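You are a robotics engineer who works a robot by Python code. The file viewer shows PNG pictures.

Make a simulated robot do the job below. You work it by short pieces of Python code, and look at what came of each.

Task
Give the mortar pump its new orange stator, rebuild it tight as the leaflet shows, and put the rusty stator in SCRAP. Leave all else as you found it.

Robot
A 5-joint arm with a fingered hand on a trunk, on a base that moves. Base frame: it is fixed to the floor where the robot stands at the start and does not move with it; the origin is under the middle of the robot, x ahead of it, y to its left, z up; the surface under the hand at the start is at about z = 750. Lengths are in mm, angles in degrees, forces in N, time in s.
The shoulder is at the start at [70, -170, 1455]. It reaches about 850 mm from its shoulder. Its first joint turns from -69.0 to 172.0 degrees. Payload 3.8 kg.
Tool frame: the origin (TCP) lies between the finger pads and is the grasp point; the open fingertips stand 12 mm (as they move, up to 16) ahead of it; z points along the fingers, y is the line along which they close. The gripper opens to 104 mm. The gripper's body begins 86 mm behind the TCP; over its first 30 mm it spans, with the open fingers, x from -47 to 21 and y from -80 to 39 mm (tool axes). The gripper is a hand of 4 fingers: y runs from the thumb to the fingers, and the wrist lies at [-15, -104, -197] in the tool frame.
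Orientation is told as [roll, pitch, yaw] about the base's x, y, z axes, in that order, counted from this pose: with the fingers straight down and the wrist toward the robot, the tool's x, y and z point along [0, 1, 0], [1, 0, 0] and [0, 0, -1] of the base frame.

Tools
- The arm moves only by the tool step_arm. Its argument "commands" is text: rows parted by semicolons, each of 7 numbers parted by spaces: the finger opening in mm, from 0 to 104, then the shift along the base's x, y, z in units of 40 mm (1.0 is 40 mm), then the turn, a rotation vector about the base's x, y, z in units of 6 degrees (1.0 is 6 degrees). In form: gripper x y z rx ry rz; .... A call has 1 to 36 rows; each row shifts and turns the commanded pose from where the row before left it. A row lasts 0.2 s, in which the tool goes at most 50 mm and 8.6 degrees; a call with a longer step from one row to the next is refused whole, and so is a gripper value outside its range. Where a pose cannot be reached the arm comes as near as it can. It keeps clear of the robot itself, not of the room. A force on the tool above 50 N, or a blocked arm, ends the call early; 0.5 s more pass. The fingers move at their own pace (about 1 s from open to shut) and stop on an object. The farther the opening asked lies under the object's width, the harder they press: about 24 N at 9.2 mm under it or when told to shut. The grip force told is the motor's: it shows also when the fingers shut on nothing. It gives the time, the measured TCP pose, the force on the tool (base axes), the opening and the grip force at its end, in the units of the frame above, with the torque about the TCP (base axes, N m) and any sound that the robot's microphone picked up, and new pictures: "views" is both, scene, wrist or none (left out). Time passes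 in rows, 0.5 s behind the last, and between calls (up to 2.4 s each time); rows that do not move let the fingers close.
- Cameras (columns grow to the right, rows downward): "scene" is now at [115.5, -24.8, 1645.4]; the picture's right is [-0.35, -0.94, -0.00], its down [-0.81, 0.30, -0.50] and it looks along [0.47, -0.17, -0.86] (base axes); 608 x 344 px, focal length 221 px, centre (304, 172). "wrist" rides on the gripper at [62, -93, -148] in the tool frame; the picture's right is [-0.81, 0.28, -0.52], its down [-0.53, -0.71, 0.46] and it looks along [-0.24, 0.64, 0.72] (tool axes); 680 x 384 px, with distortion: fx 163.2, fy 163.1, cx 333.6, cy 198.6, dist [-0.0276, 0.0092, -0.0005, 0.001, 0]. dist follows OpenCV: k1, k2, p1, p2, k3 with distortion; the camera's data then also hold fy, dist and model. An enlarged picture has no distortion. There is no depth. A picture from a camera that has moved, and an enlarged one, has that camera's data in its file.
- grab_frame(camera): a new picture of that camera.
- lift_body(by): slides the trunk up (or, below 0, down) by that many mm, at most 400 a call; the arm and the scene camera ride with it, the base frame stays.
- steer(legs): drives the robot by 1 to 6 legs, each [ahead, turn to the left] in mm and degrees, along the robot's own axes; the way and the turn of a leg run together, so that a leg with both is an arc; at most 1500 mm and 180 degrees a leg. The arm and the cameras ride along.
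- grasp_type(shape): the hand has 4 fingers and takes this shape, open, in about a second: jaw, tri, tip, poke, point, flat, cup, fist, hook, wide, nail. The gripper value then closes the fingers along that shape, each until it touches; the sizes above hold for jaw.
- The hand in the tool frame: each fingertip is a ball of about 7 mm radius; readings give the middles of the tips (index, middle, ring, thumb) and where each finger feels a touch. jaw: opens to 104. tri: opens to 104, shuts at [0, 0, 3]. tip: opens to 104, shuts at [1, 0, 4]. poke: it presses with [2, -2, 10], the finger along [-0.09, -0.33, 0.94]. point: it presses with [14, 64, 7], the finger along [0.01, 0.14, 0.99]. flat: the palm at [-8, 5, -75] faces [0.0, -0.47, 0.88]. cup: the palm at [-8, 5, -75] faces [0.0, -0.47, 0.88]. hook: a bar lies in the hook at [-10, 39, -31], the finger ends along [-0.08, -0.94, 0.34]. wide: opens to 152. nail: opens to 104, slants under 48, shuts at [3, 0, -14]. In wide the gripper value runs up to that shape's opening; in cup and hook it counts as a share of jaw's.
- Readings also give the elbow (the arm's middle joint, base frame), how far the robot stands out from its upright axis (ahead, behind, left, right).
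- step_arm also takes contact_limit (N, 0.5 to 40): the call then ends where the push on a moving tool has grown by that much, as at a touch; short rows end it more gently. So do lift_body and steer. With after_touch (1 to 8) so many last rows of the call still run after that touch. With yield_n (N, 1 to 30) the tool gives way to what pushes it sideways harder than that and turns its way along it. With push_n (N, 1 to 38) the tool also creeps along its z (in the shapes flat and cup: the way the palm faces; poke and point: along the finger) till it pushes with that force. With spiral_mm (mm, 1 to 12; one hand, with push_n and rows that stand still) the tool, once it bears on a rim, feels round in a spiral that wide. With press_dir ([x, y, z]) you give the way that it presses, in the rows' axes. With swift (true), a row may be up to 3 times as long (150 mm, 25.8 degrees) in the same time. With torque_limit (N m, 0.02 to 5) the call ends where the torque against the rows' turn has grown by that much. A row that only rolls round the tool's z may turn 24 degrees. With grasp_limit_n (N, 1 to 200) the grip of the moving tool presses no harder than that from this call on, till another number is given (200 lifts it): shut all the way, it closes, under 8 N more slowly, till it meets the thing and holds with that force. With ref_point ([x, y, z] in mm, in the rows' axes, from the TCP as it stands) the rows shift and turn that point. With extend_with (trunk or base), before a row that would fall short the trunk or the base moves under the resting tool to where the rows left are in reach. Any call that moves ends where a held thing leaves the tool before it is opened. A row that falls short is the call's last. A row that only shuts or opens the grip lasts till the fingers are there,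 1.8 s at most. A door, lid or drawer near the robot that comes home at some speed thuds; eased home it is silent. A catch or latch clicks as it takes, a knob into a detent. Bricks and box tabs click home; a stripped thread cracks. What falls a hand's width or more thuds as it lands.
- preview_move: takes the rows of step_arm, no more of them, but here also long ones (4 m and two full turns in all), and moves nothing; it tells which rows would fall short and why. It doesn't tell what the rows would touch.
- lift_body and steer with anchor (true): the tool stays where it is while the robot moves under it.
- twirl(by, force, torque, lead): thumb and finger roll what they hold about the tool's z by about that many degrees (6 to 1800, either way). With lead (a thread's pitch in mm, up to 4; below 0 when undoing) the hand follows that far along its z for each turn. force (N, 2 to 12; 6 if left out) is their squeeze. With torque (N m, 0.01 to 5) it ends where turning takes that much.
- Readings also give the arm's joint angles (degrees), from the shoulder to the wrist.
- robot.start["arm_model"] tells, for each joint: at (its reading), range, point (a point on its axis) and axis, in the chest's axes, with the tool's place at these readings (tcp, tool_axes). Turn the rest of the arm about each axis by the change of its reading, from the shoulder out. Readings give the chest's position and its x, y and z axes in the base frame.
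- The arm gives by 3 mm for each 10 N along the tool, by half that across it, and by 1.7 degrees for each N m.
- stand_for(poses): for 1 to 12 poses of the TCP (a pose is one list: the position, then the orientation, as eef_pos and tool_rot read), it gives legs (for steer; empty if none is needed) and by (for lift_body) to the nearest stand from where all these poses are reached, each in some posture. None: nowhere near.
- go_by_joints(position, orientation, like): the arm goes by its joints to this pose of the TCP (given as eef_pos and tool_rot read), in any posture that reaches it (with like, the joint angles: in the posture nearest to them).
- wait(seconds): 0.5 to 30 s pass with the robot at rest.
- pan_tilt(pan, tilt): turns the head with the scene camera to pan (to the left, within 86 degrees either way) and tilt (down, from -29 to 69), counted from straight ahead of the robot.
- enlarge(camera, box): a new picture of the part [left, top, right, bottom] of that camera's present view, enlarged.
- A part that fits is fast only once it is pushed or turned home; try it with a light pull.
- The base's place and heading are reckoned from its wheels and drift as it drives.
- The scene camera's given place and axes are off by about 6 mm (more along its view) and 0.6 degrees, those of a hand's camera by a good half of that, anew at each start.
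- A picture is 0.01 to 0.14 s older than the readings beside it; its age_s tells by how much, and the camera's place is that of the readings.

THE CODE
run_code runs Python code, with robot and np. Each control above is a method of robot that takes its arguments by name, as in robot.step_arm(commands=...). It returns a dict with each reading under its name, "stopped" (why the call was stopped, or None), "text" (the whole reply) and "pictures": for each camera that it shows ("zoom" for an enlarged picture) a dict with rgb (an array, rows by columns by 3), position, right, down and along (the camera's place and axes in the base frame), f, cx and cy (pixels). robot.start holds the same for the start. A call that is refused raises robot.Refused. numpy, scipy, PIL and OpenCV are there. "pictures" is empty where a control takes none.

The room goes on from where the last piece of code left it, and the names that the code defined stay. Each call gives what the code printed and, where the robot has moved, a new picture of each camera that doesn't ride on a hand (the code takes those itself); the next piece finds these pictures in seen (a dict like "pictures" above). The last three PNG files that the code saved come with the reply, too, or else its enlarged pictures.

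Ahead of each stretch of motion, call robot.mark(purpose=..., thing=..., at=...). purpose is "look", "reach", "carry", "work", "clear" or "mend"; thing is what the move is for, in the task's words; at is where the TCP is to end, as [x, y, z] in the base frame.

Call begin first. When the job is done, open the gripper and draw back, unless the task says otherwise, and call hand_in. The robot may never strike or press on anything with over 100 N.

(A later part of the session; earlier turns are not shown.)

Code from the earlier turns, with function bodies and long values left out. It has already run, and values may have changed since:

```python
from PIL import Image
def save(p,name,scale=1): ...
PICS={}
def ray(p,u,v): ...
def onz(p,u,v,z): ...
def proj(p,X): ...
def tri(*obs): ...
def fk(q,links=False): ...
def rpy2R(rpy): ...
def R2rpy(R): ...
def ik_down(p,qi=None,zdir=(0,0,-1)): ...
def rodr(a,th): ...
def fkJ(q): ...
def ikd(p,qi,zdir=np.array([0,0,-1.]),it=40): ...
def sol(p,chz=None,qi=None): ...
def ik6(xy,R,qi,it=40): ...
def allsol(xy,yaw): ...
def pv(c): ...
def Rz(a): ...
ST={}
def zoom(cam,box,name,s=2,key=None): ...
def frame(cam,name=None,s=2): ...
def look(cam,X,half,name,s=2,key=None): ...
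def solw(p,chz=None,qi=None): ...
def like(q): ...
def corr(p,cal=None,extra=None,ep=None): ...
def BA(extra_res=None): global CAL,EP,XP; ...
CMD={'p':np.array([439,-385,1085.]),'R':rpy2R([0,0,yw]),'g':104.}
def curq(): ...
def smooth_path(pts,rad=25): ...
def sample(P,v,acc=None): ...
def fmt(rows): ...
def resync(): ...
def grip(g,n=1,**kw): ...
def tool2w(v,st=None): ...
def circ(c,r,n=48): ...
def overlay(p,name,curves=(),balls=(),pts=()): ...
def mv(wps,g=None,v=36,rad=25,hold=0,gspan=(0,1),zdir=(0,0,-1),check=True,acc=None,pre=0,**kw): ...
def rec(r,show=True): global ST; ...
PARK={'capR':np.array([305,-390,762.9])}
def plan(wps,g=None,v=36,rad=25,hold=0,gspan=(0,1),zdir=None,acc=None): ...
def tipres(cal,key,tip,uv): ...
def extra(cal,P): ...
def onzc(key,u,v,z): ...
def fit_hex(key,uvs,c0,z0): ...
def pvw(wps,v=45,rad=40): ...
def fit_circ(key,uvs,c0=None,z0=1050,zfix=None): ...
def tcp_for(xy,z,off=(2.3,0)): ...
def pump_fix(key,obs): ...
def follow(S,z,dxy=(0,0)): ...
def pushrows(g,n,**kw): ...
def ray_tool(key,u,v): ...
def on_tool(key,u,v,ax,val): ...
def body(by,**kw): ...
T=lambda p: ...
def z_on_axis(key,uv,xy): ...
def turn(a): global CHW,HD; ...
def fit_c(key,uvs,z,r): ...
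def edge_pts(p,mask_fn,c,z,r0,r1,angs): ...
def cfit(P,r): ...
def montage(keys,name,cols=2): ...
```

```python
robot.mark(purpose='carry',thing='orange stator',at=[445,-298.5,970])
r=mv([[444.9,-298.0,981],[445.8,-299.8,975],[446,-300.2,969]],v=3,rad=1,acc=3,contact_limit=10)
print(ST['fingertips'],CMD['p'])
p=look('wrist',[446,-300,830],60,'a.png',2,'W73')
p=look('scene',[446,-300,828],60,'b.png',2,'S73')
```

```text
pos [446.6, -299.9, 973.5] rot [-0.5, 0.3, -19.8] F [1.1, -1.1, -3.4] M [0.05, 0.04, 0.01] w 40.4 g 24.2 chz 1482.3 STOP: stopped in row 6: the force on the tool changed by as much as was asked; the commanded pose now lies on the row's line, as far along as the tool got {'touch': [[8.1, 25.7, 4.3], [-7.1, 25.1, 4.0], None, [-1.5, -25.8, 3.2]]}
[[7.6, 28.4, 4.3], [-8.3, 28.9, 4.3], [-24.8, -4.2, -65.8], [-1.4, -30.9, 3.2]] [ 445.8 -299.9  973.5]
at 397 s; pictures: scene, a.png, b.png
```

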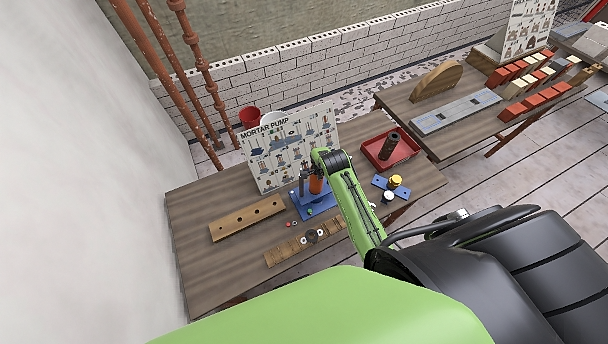

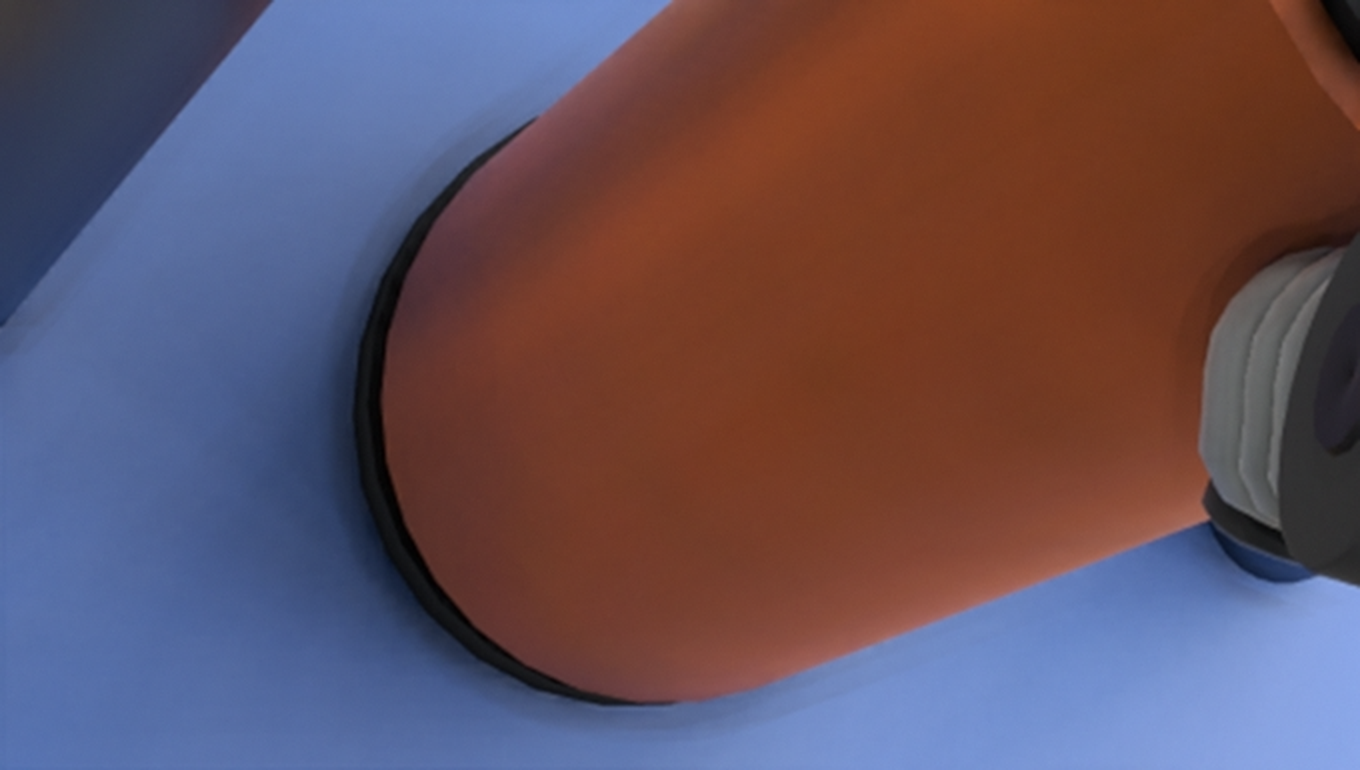

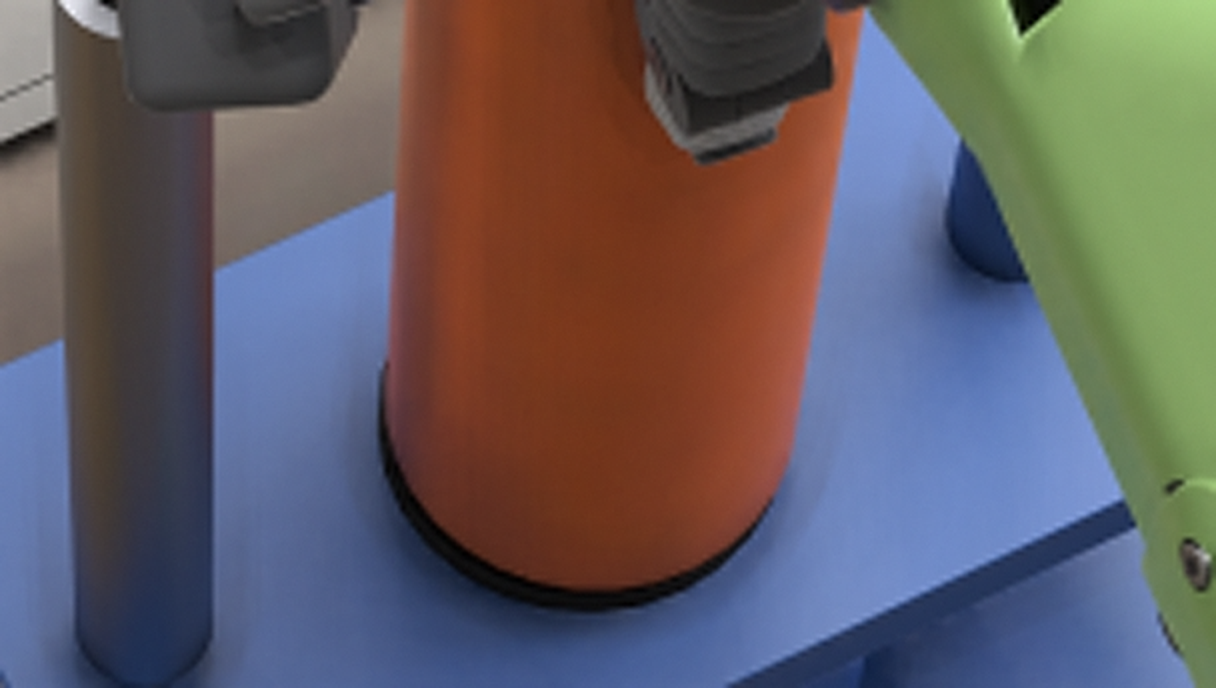

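```python
robot.mark(purpose='work',thing='orange stator',at=[445.8,-299.8,970])
r=pushrows(0,4,push_n=8)
p=look('wrist',[446,-280,985],75,'a.png',2,'W74')
p=look('scene',[446,-300,828],60,'b.png',2,'S74')
save(PICS['W49'],'c.png',2)
```

```text
pos [445.2, -299.6, 973.1] rot [-0.5, -0.1, -19.7] F [0.1, -1.8, 2.3] M [0.03, -0.03, 0.03] w 40.4 g 23.6 chz 1482.8   {'mean force': [0.32, -0.87, -0.96], 'touch': [[9.4, 24.5, 4.2], [-6.9, 25.7, 3.7], None, [-0.9, -26.1, 3.2]]}
   tips [[8.8, 28.7, 4.0], [-8.3, 28.9, 4.3], [-24.8, -4.2, -65.8], [-1.4, -30.9, 3.2]]
at 398 s; pictures: scene, a.png, b.png, c.png
```

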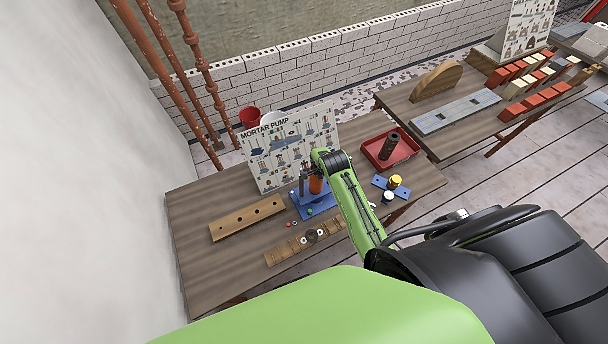

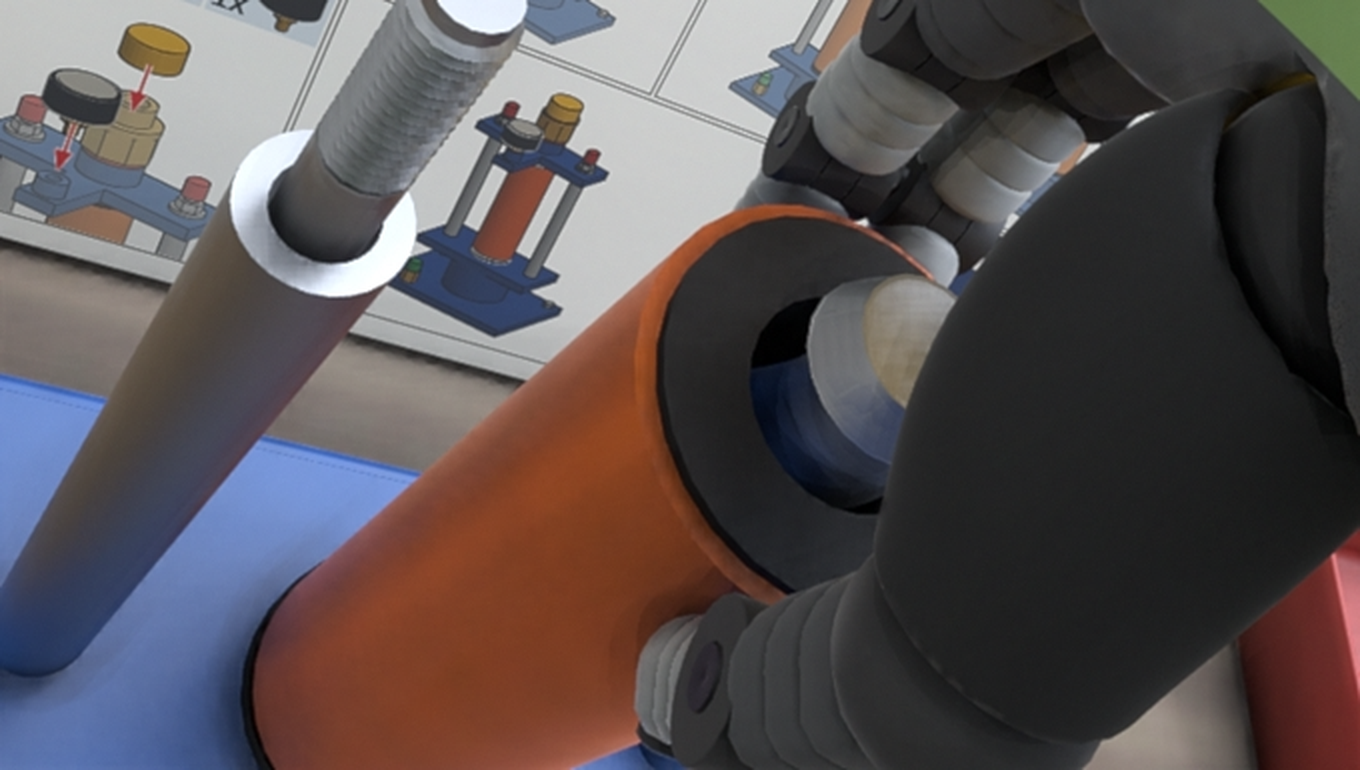

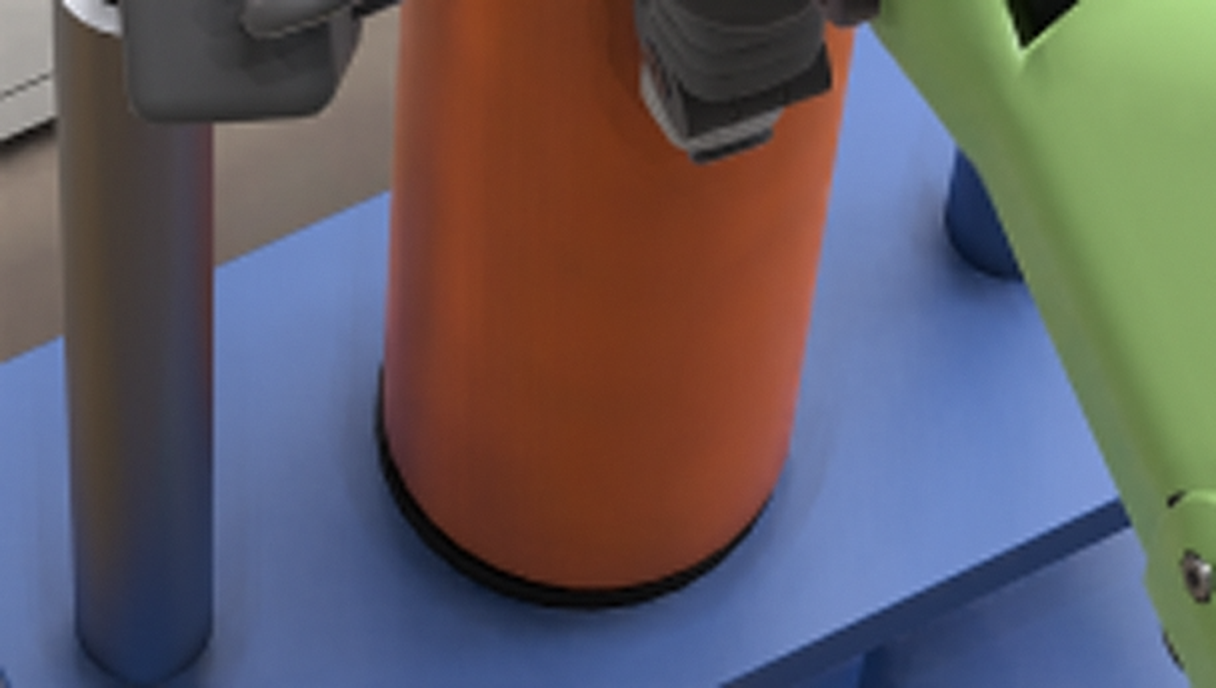

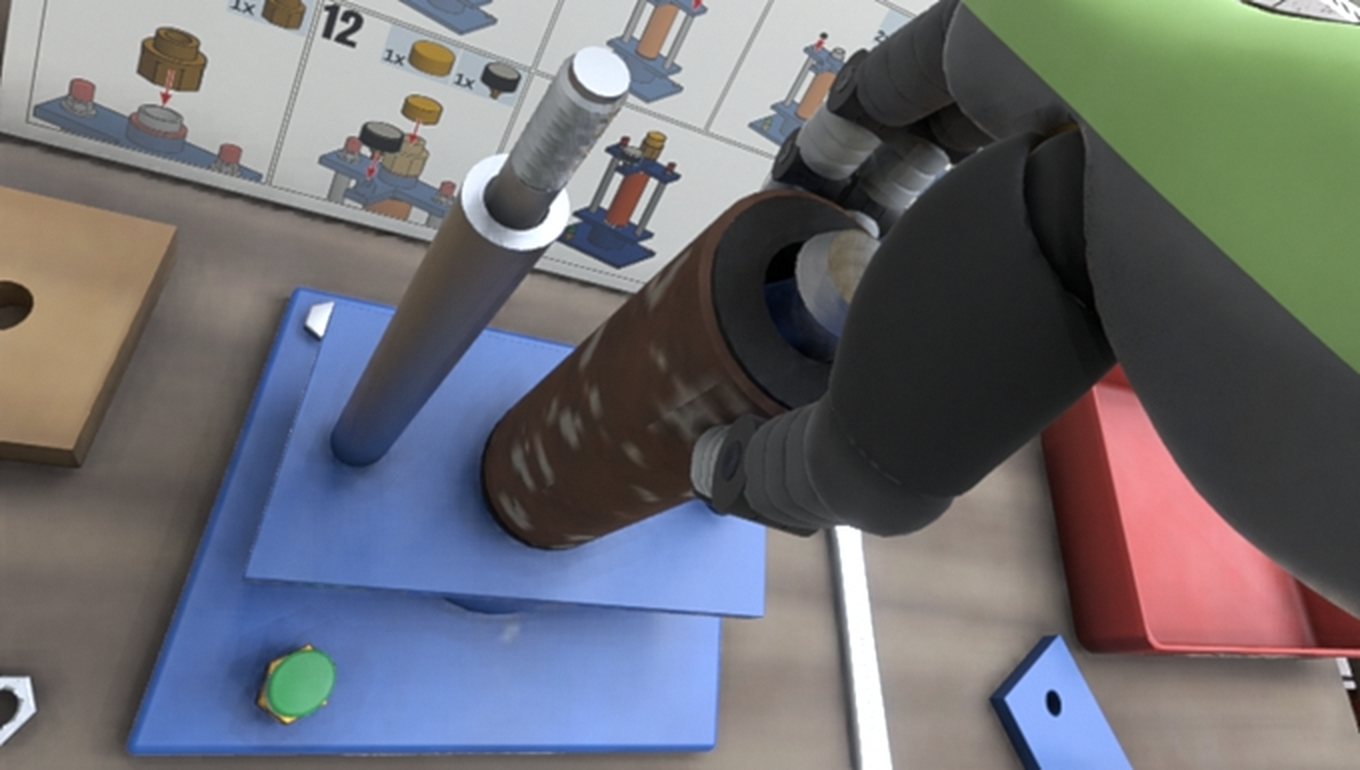

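```python
robot.mark(purpose='clear',thing='orange stator',at=[445.4,-300.8,1010.4])
r=grip(68,2)
resync()
r=mv([[445.4,-300.3,1010.4]],v=14,acc=7)
p=look('wrist',[446,-290,985],85,'a.png',2,'W75')
save(PICS['W48'],'b.png',2)
```

```text
pos [444.1, -298.7, 971.2] rot [-0.5, 0.0, -19.7] F [0.0, -0.2, -0.2] M [-0.02, -0.03, 0.04] w 70.3 g 0.1 chz 1482.7   {'mean force': [0.09, -0.24, -0.98]}
   tips [[8.6, 41.3, 4.6], [-9.5, 42.5, 3.9], [-25.3, -7.6, -54.7], [0.1, -43.1, 3.3]]
pos [445.5, -299.5, 1006.9] rot [0.0, 0.1, -21.5] F [0.5, -0.3, 0.6] M [0.02, 0.0, -0.04] w 70.3 g 0.1 chz 1482.7   
   rows 4 err [ 0.1  0.8 -3.5] [-0.   0.1  0.1]
at 403 s; pictures: scene, a.png, b.png
```

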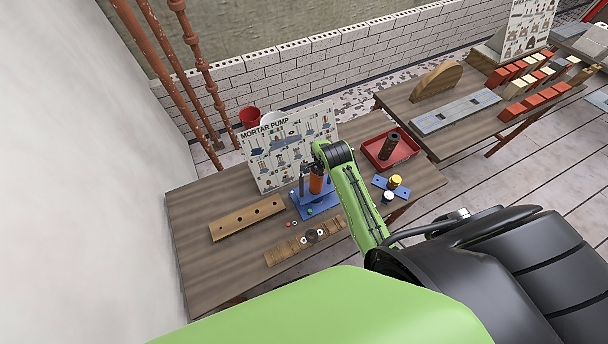

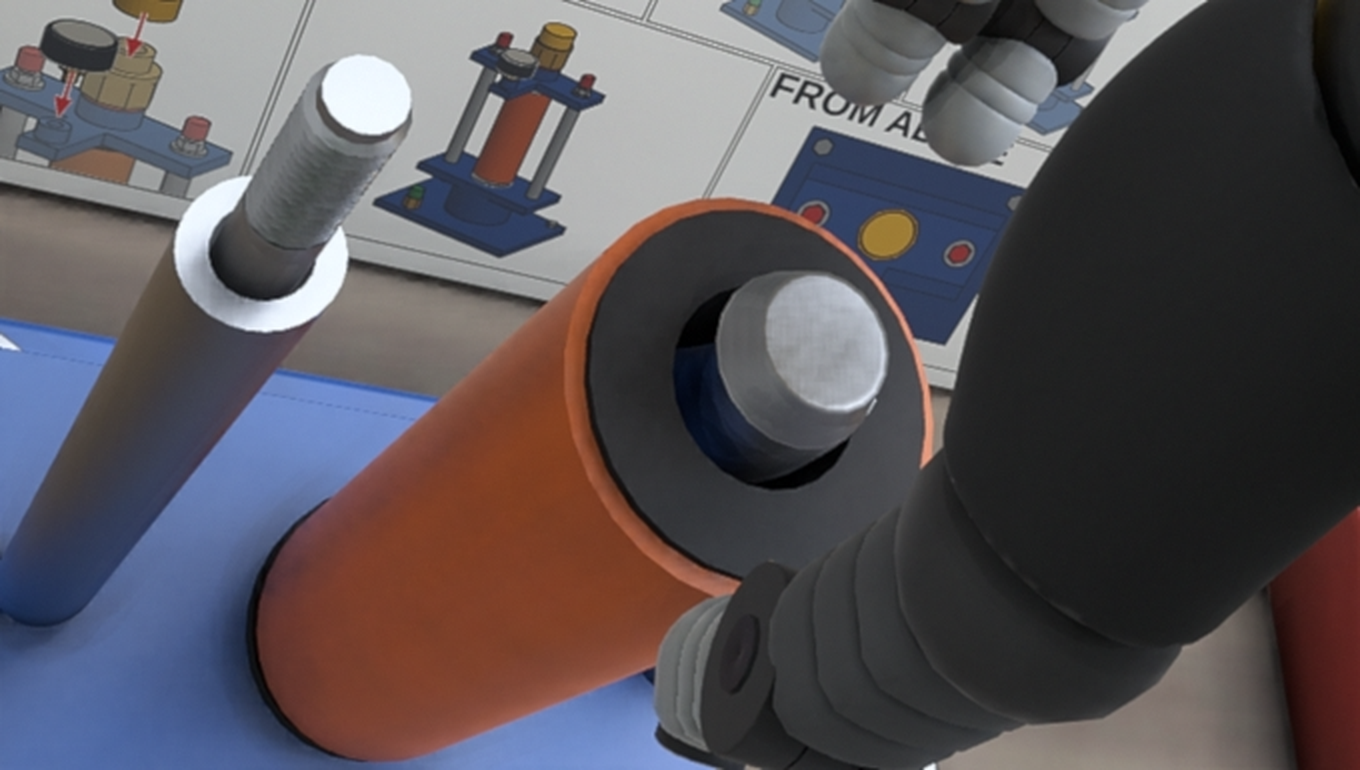

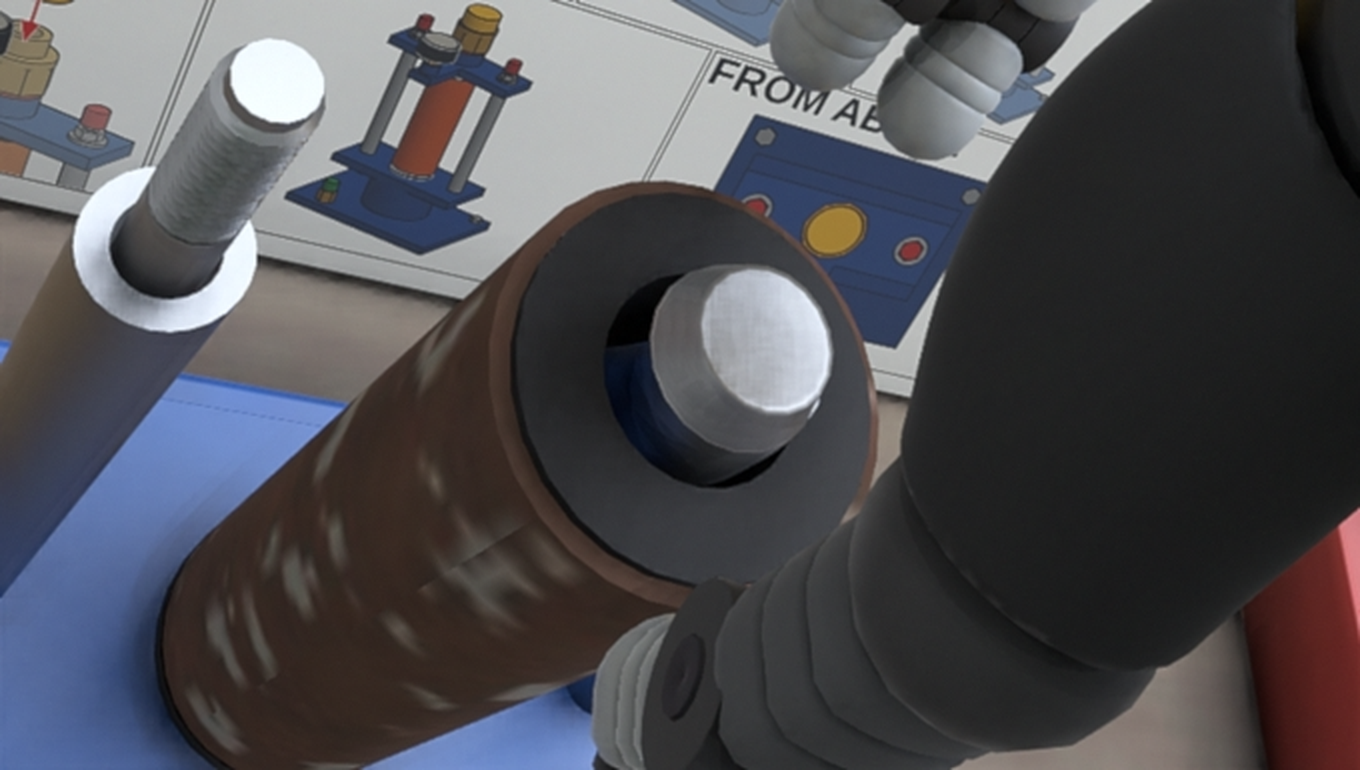

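```python
r=robot.preview_move(commands='68 0 0 0 0 0 0');print(r['text'])
f=frame('wrist');print(f['position'], PICS['W75']['position'], np.array(ST['eef_pos'])+rpy2R(ST['tool_rot'])@[62,-93,-148])
print(PARK)
save(PICS['W46'],'a.png',2);save(PICS['W47'],'b.png',2)
p=look('scene',[297,-196,770],110,'c.png',2,'S76')
```

```text
every row is in reach
fingertips at the last pose, as now bent (base frame): [[488.0, -308.0, 1003.0], [482.0, -325.0, 1003.0], [431.0, -322.0, 1062.0], [406.0, -285.0, 1005.0]]
[ 382.6 -209.  1155. ] [ 382.6 -209.  1155. ] [ 381.9 -207.8 1155.1]
{'capR': array([ 305. , -390. ,  762.9]), 'capL': array([ 385. , -135. ,  761.2]), 'capL_m': array([ 386.9, -135.3,  761.2]), 'nutL': array([ 380. , -164. ,  743.1]), 'nutL_m': array([ 379.8, -165.5,  743.1]), 'washL': array([ 297.2, -161.4,  751.5]), 'washL_m': array([ 298.1, -163.5,  751.5]), 'nutR': array([ 280. , -428. ,  743.7]), 'nutR_m': array([ 280.7, -428.8,  743.7]), 'washR': array([ 293.4, -233.5,  751.4]), 'washR_m': array([ 294.2, -234.4,  751.4]), 'flange': (array([ 308.5, -623.3,  801.6]), array([[ 1. ,  0.2, -0. ],
       [ 0.2, -1. ,  0. ],
       [-0. , -0. , -1. ]]), array([   0.6,   -0.5, 1397.4])), 'flange_m': {'stopped': None, 'text': "time_s: 310.0\neef_pos: [307.2, -620.7, 807.3]\ntool_rot: [-0.9, 0.2, -81.3]\nwrist_force: [-1.0, 0.6, -0.3]\nmean force: [-0.1, -0.35, -2.91]\nmoment: [-0.01, -0.02, -0.02]\nwidth: 54.5\ngrip_force: 0.0\nshape: tri\nfingertips: [[9.3, 34.7, 4.4], [-9.2, 34.8, 4.5], [-25.3, -6.9, -56.6], [-0.5, -34.7, 3.3]]\njoint angles: [5.4, 35.1, 0.0, 58.6, 0.0, -52.7, 71.3]\nelbow: [64.8, -380.9, 1122.9]\njoints allow a turn about the tool's z of: [0.0, 0.0]\ntrunk travel left (down, up): [-851.0, 89.0]\nrobot x, y, heading: [0.4, -2.1, -10.1]\nstands out: [454.0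, 272.0, 309.0, 629.0]\nchest position: [0.4, -1.0, 1399.1]\nchest axes: [[0.9852, -0.1717, 0.0], [0.1717, 0.9852, 0.0003], [0.0, -0.0003, 1.0]]\nhead pan, tilt: [-20.4, 59.9]", 'time_s': 310.0, 'eef_pos': [307.2, -620.7, 807.3], 'tool_rot': [-0.9, 0.2, -81.3], 'wrist_force': [-1.0, 0.6, -0.3], 'mean force': [-0.1, -0.35, -2.91], 'moment': [-0.01, -0.02, -0.02], 'width': 54.5, 'grip_force': 0.0, 'shape': 'tri', 'fingertips': [[9.3, 34.7, 4.4], [-9.2, 34.8, 4.5], [-25.3, -6.9, -56.6], [-0.5, -34.7, 3.3]], 'joint angles': [5.4, 35.1, 0.0, 58.6, 0.0, -52.7, 71.3], 'elbow': [64.8, -380.9, 1122.9], "joints allow a turn about the tool's z of": [0.0, 0.0], 'trunk travel left (down, up)': [-851.0, 89.0], 'robot x, y, heading': [0.4, -2.1, -10.1], 'stands out': [454.0, 272.0, 309.0, 629.0], 'chest position': [0.4, -1.0, 1399.1], 'chest axes': [[0.9852, -0.1717, 0.0], [0.1717, 0.9852, 0.0003], [0.0, -0.0003, 1.0]], 'head pan, tilt': [-20.4, 59.9], 'pictures': {}}, 'gasket': array([ 297.2, -195.6,  774. ]), 'gasket_m': array([ 297.6, -195.8,  774. ])}
at 403 s; pictures: scene, a.png, b.png, c.png
```

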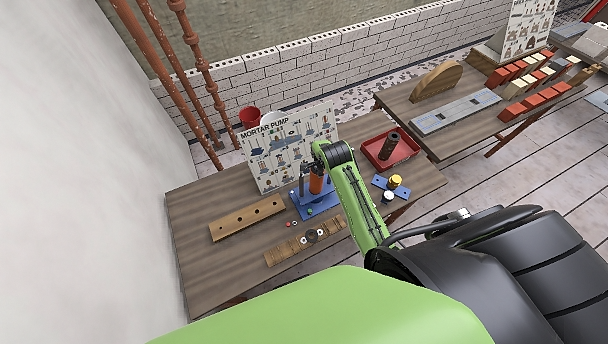

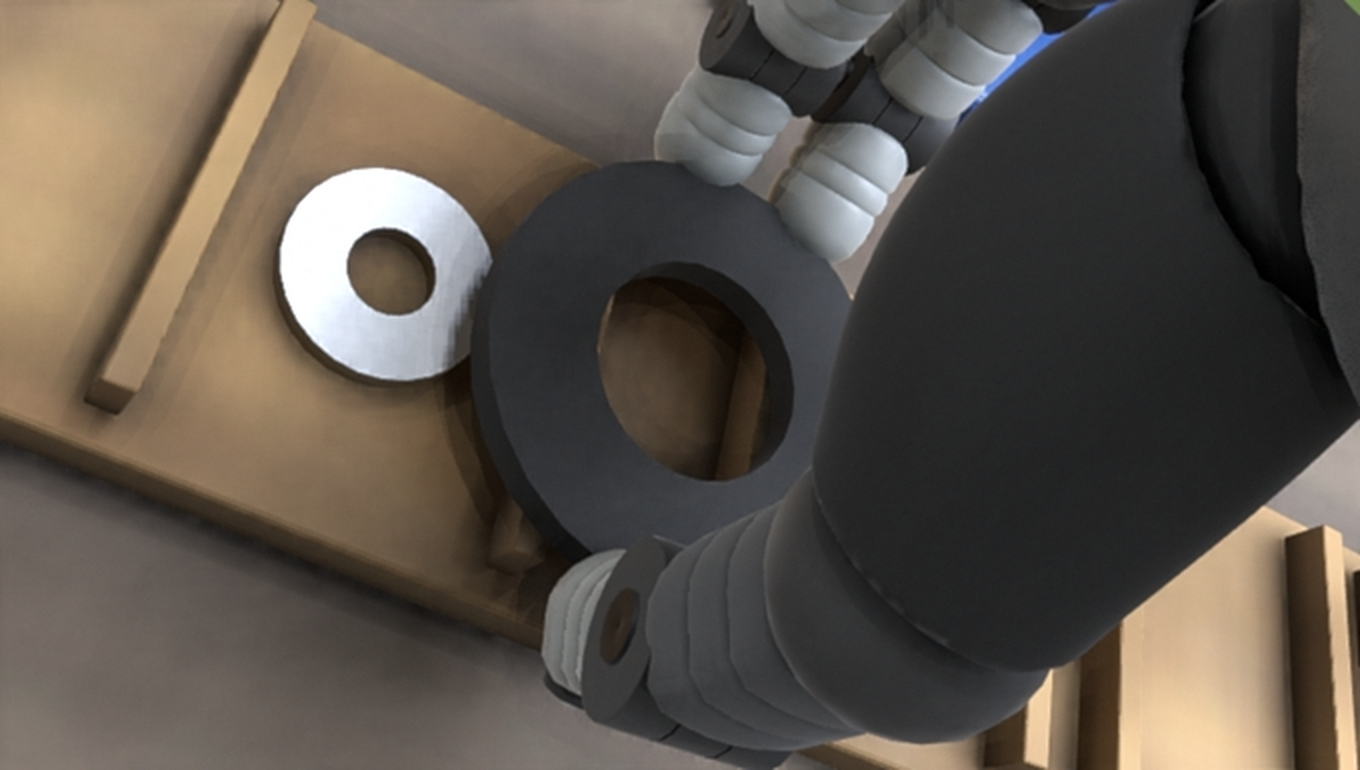

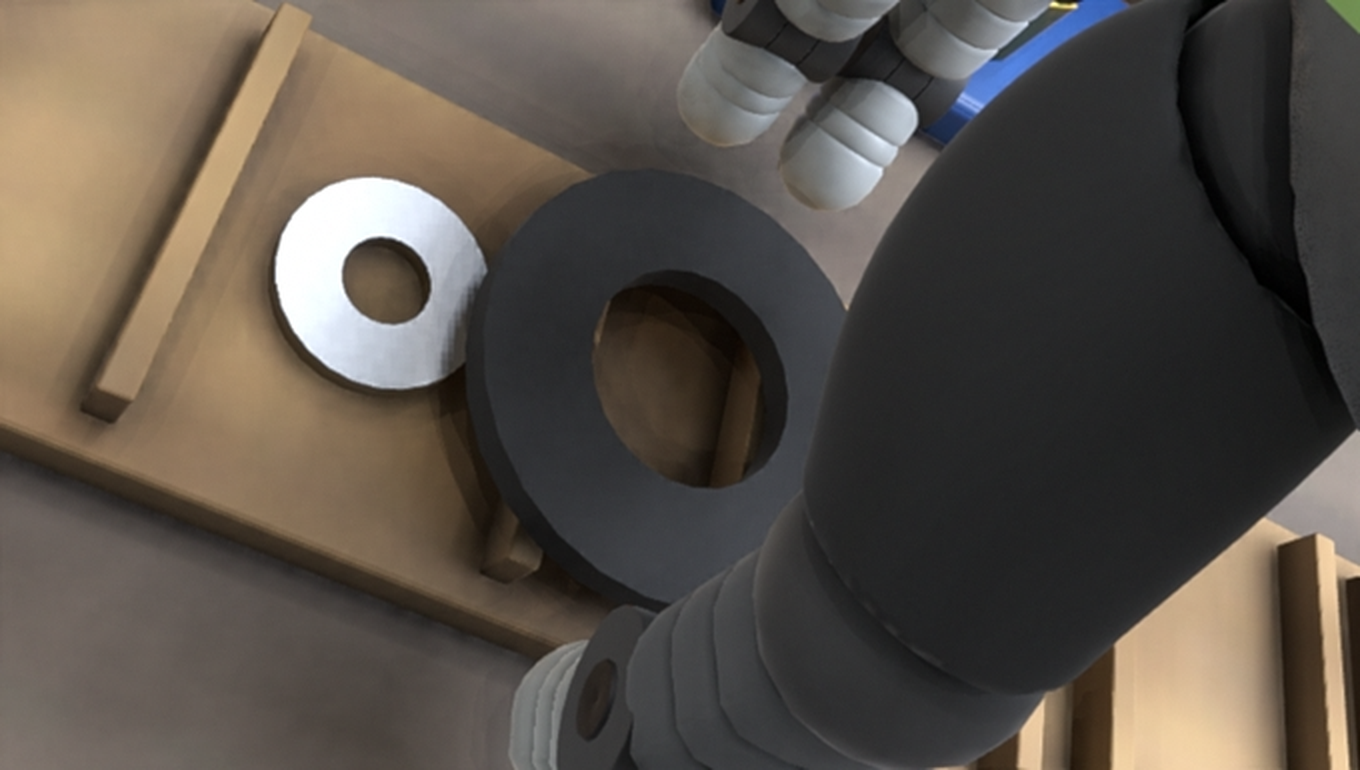

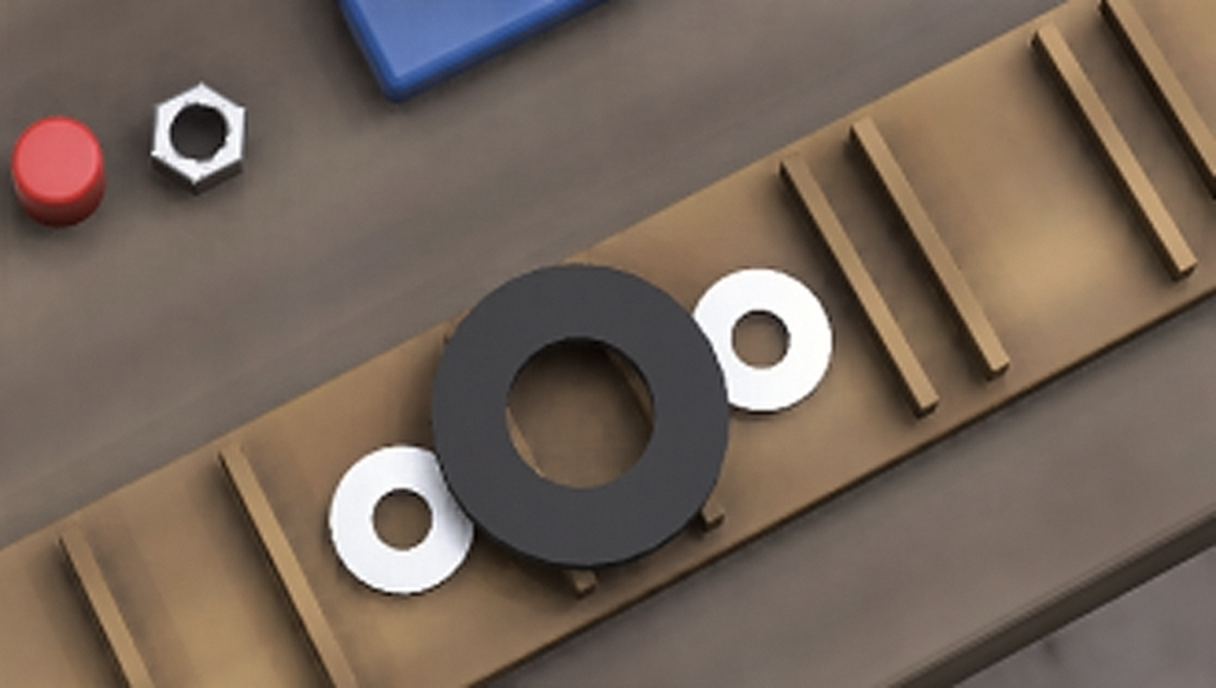

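```python
import re,json
def cmd_est():
    t=robot.preview_move(commands='%.1f 0 0 0 0 0 0'%CMD['g'])['text']
    T=np.array(json.loads(re.search(r'\(base frame\): (\[\[.*\]\])',t).group(1)))
    F=np.array(ST['fingertips']);return (T-F@CMD['R'].T).mean(0)
c=cmd_est();print(c,CMD['p']);CMD['p']=c
robot.mark(purpose='reach',thing='upper gasket',at=[297.4,-195.7,774])
r=mv([[445,-300,1030],[352,-300,1028],[335,-290,850],[312,-225,800],[297.2,-195.6,792],[297.2,-195.6,786]],g=68,v=34,rad=30)
p=look('wrist',[297,-196,770],85,'a.png',2,'W76')
print(cmd_est())
```

```text
[ 446.5 -300.9 1007.5] [ 445.4 -300.3 1010.4]
pos [297.4, -195.4, 784.9] rot [-0.1, 0.3, -8.6] F [0.3, -0.5, 0.8] M [0.03, 0.03, 0.0] w 70.3 g 0.0 chz 1482.7   
   rows 14 err [ 0.2  0.2 -1.1] [-0.1  0.3  0. ]
[ 296.8 -195.6  786.3]
at 406 s; pictures: scene, a.png
```

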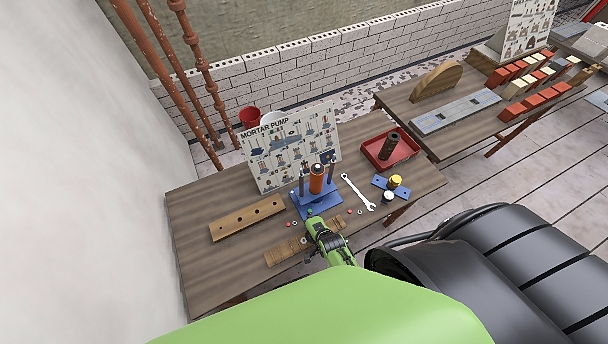

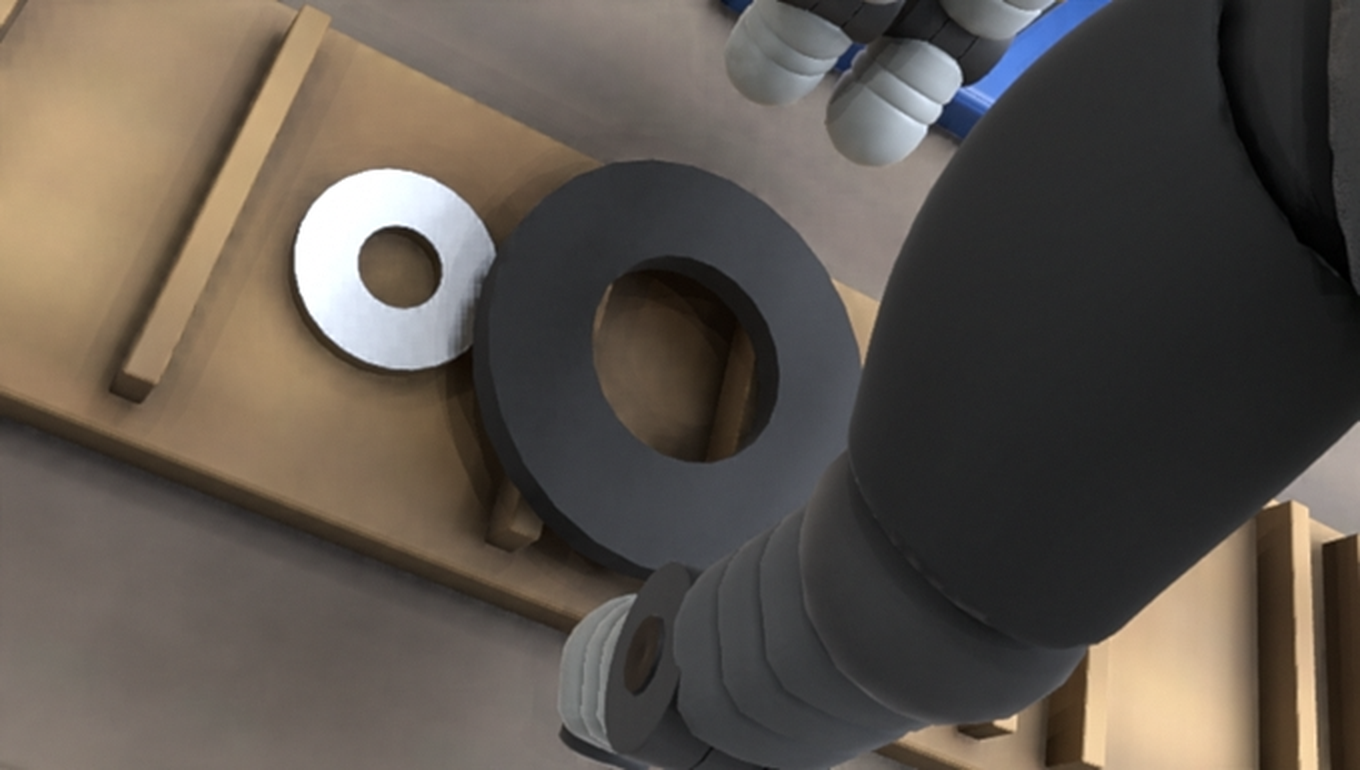

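```python
for k,u in (('W47',[(594,358),(668,270),(788,400),(710,488)]),('W76',[(594,345),(665,256),(778,380),(700,463)])):
    print(k,fit_c(k,u,771.5,13.5),PICS[k]['tcp'])
r=mv([[297.3,-195.7,774.3]],v=8,acc=6)
r=grip(0,1,grasp_limit_n=4)
r=grip(0,2) if ST['grip_force']<3 else r
p=look('wrist',[297,-196,770],85,'a.png',2,'W77')
```

```text
W47 (array([ 295.3, -194.6]), 0.26) [ 297.7 -196.1  773.9]
W76 (array([ 297.9, -194.6]), 0.12) [ 297.4 -195.4  784.9]
pos [296.5, -195.0, 773.0] rot [0.1, 0.5, -8.7] F [0.4, -0.3, -0.1] M [-0.01, -0.02, 0.03] w 70.3 g 0.1 chz 1482.7   
   rows 2 err [-0.8  0.7 -1.3] [ 0.1  0.5 -0. ]
pos [296.8, -195.2, 773.4] rot [-0.1, 0.3, -8.6] F [-0.6, -0.4, 0.6] M [-0.02, -0.01, 0.01] w 46.8 g 4.1 chz 1482.7   {'mean force': [0.27, -0.22, 0.23], 'touch': [[9.2, 23.8, 3.6], [-7.1, 24.0, 4.8], None, [-0.2, -27.9, 3.2]]}
   tips [[9.1, 30.8, 3.8], [-8.8, 28.7, 4.4], [-25.3, -7.2, -60.0], [0.3, -32.1, 2.9]]
at 408 s; pictures: scene, a.png
```

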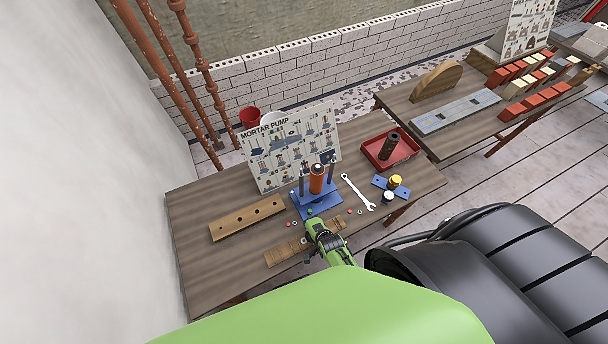

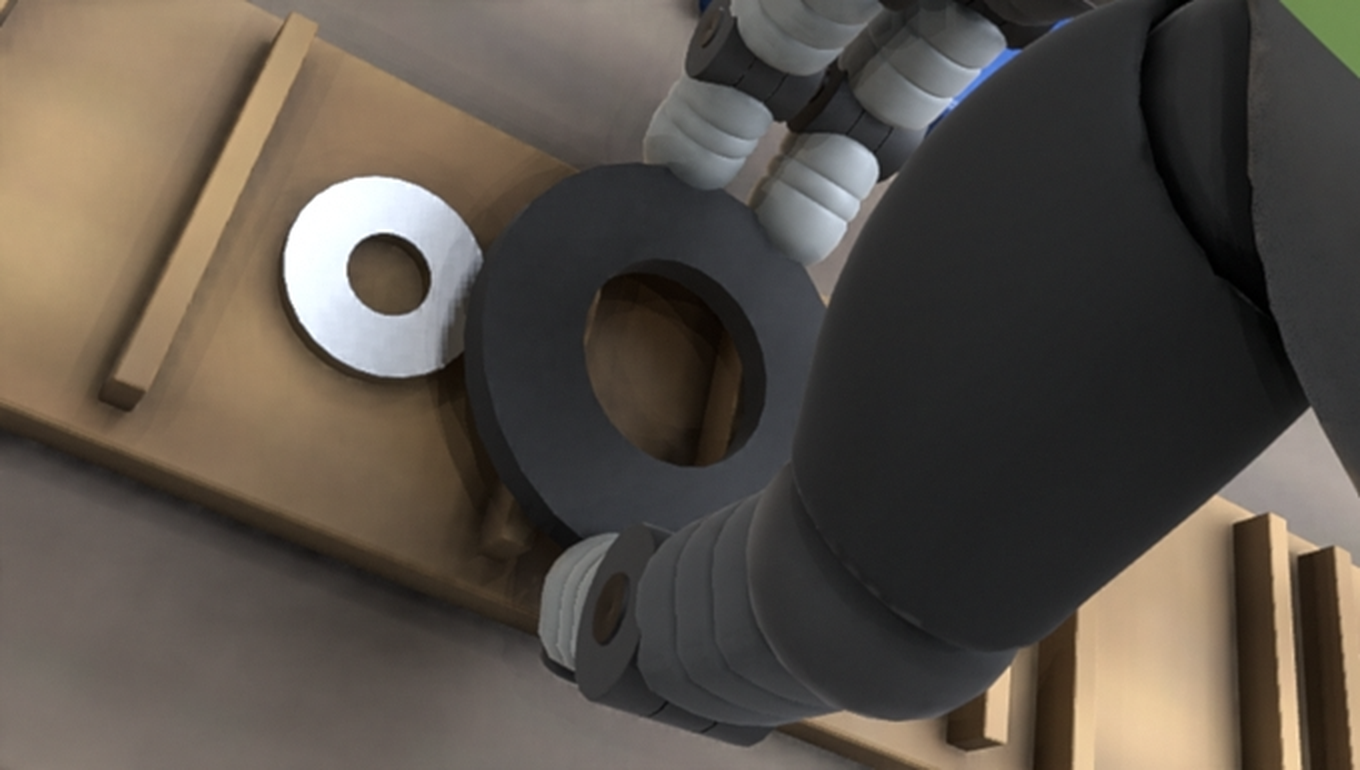

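```python
robot.mark(purpose='carry',thing='upper gasket',at=[445.5,-300.3,994.5])
r=mv([[297.3,-195.7,792],[312,-225,802],[335,-290,850],[352,-300,1028],[440,-300,1032],[445.5,-300.2,1024],[445.5,-300.2,1014]],v=30,rad=30)
p=look('wrist',[446,-295,1003],70,'a.png',2,'W78')
p=look('scene',[446,-300,1003],70,'b.png',2,'S78')
save(PICS['W45'],'c.png',2)
```

```text
pos [445.8, -299.2, 1013.9] rot [0.1, 0.4, -21.8] F [0.7, 0.3, 0.3] M [0.01, 0.03, 0.02] w 46.5 g 3.9 chz 1482.8   {'touch': [[8.0, 23.7, 4.1], [-5.8, 23.6, 4.2], None, [0.8, -28.1, 3.2]]}
   rows 16 err [ 0.3  1.  -0.1] [ 0.1  0.4 -0.1]
at 412 s; pictures: scene, a.png, b.png, c.png
```

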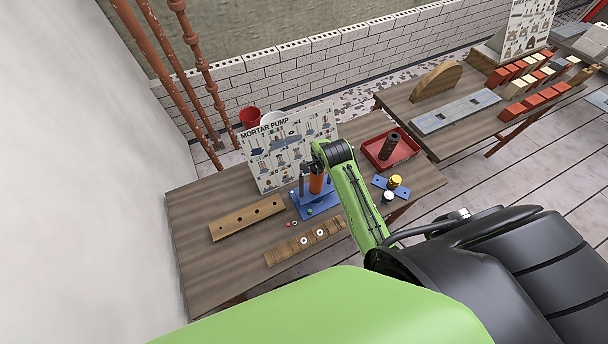

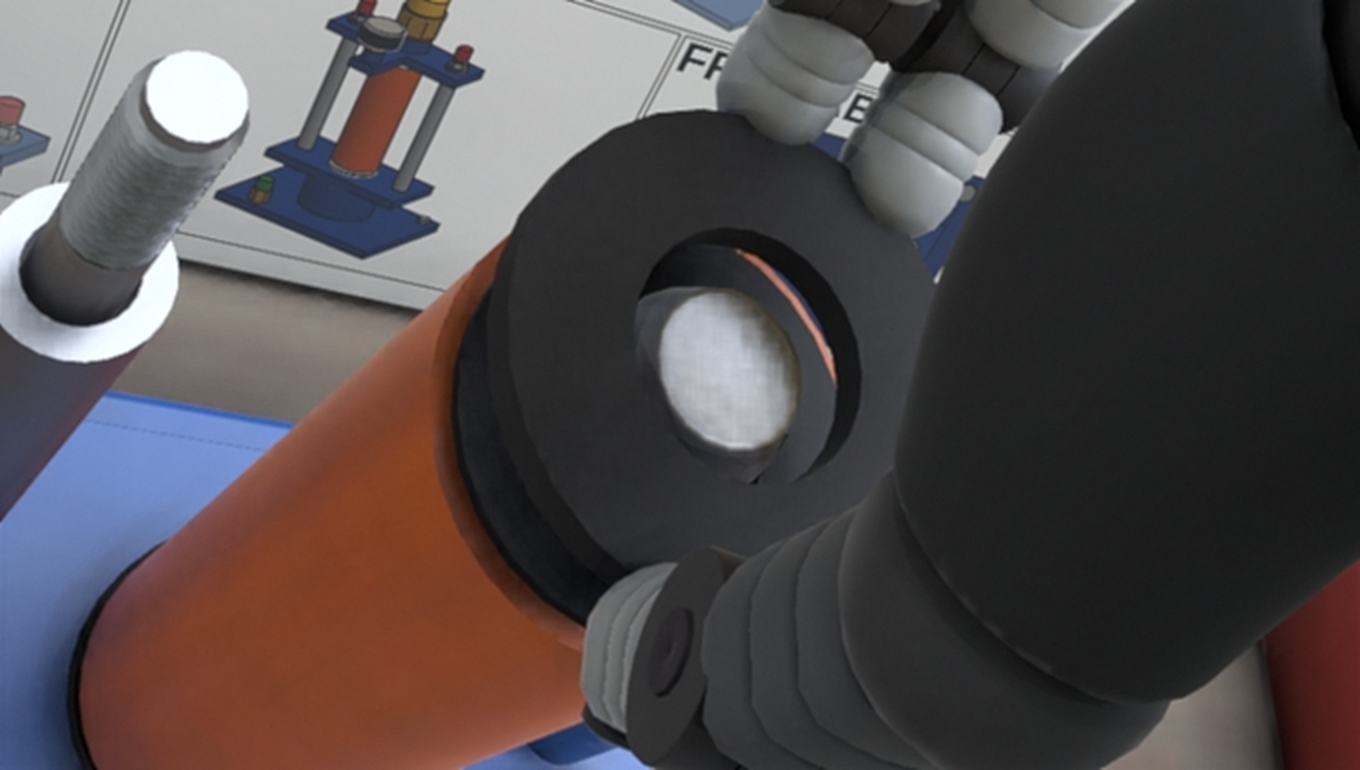

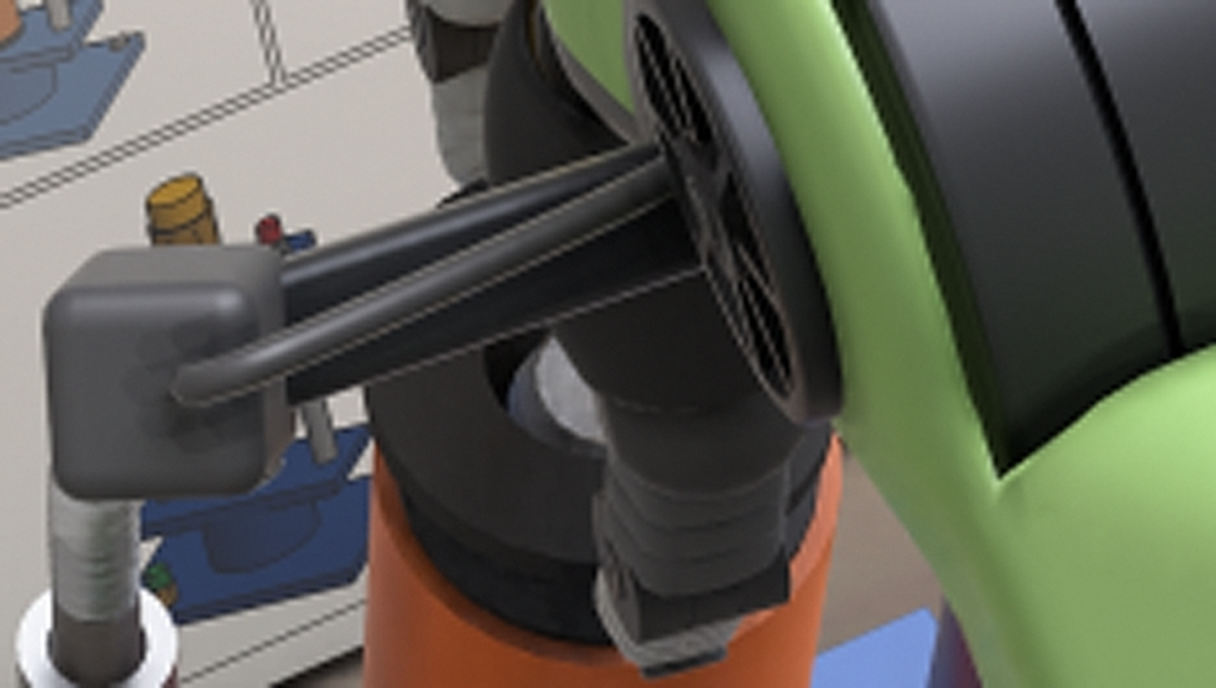

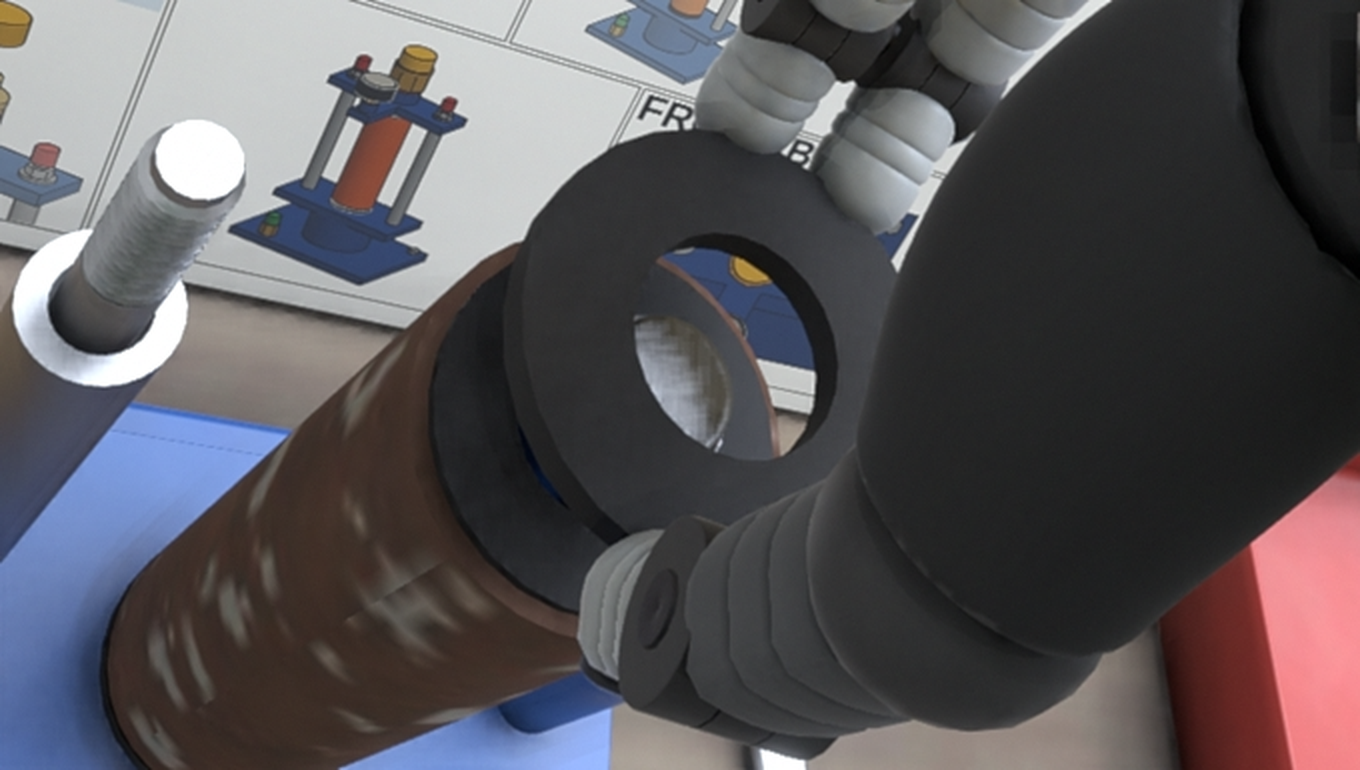

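```python
for zt in (1010.5,1011.5,1012.5):
    print(zt,fit_c('W78',[(637,320),(715,228),(860,375),(770,484)],zt,13.5))
print(fit_c('W78',[(660,360),(715,291),(798,380),(742,450)],1003,8.5))
print('W45',fit_c('W45',[(634,320),(715,234),(836,365),(760,461)],1020.2,13.5),PICS['W45']['tcp'])
print('W75 tip',fit_c('W75',[(766,335),(818,274),(887,352),(838,412)],1003,8.5),'stator bore',fit_c('W75',[(674,370),(690,315),(720,464),(775,489),(830,470)],988,13.5))
print('W48 tip',fit_c('W48',[(702,330),(752,268),(832,350),(780,412)],1003,8.5))
```

```text
1010.5 (array([ 446. , -298.1]), 0.17)
1011.5 (array([ 445.5, -297.5]), 0.2)
1012.5 (array([ 445.1, -296.9]), 0.26)
(array([ 446.7, -299.9]), 0.17)
W45 (array([ 450.9, -279.7]), 3.18) [ 445.6 -299.4 1022.6]
W75 tip (array([ 445.4, -300. ]), 0.16) stator bore (array([ 444.9, -300. ]), 0.1)
W48 tip (array([ 446.1, -301.3]), 0.18)
at 412 s; pictures: none, as the robot has not moved
```

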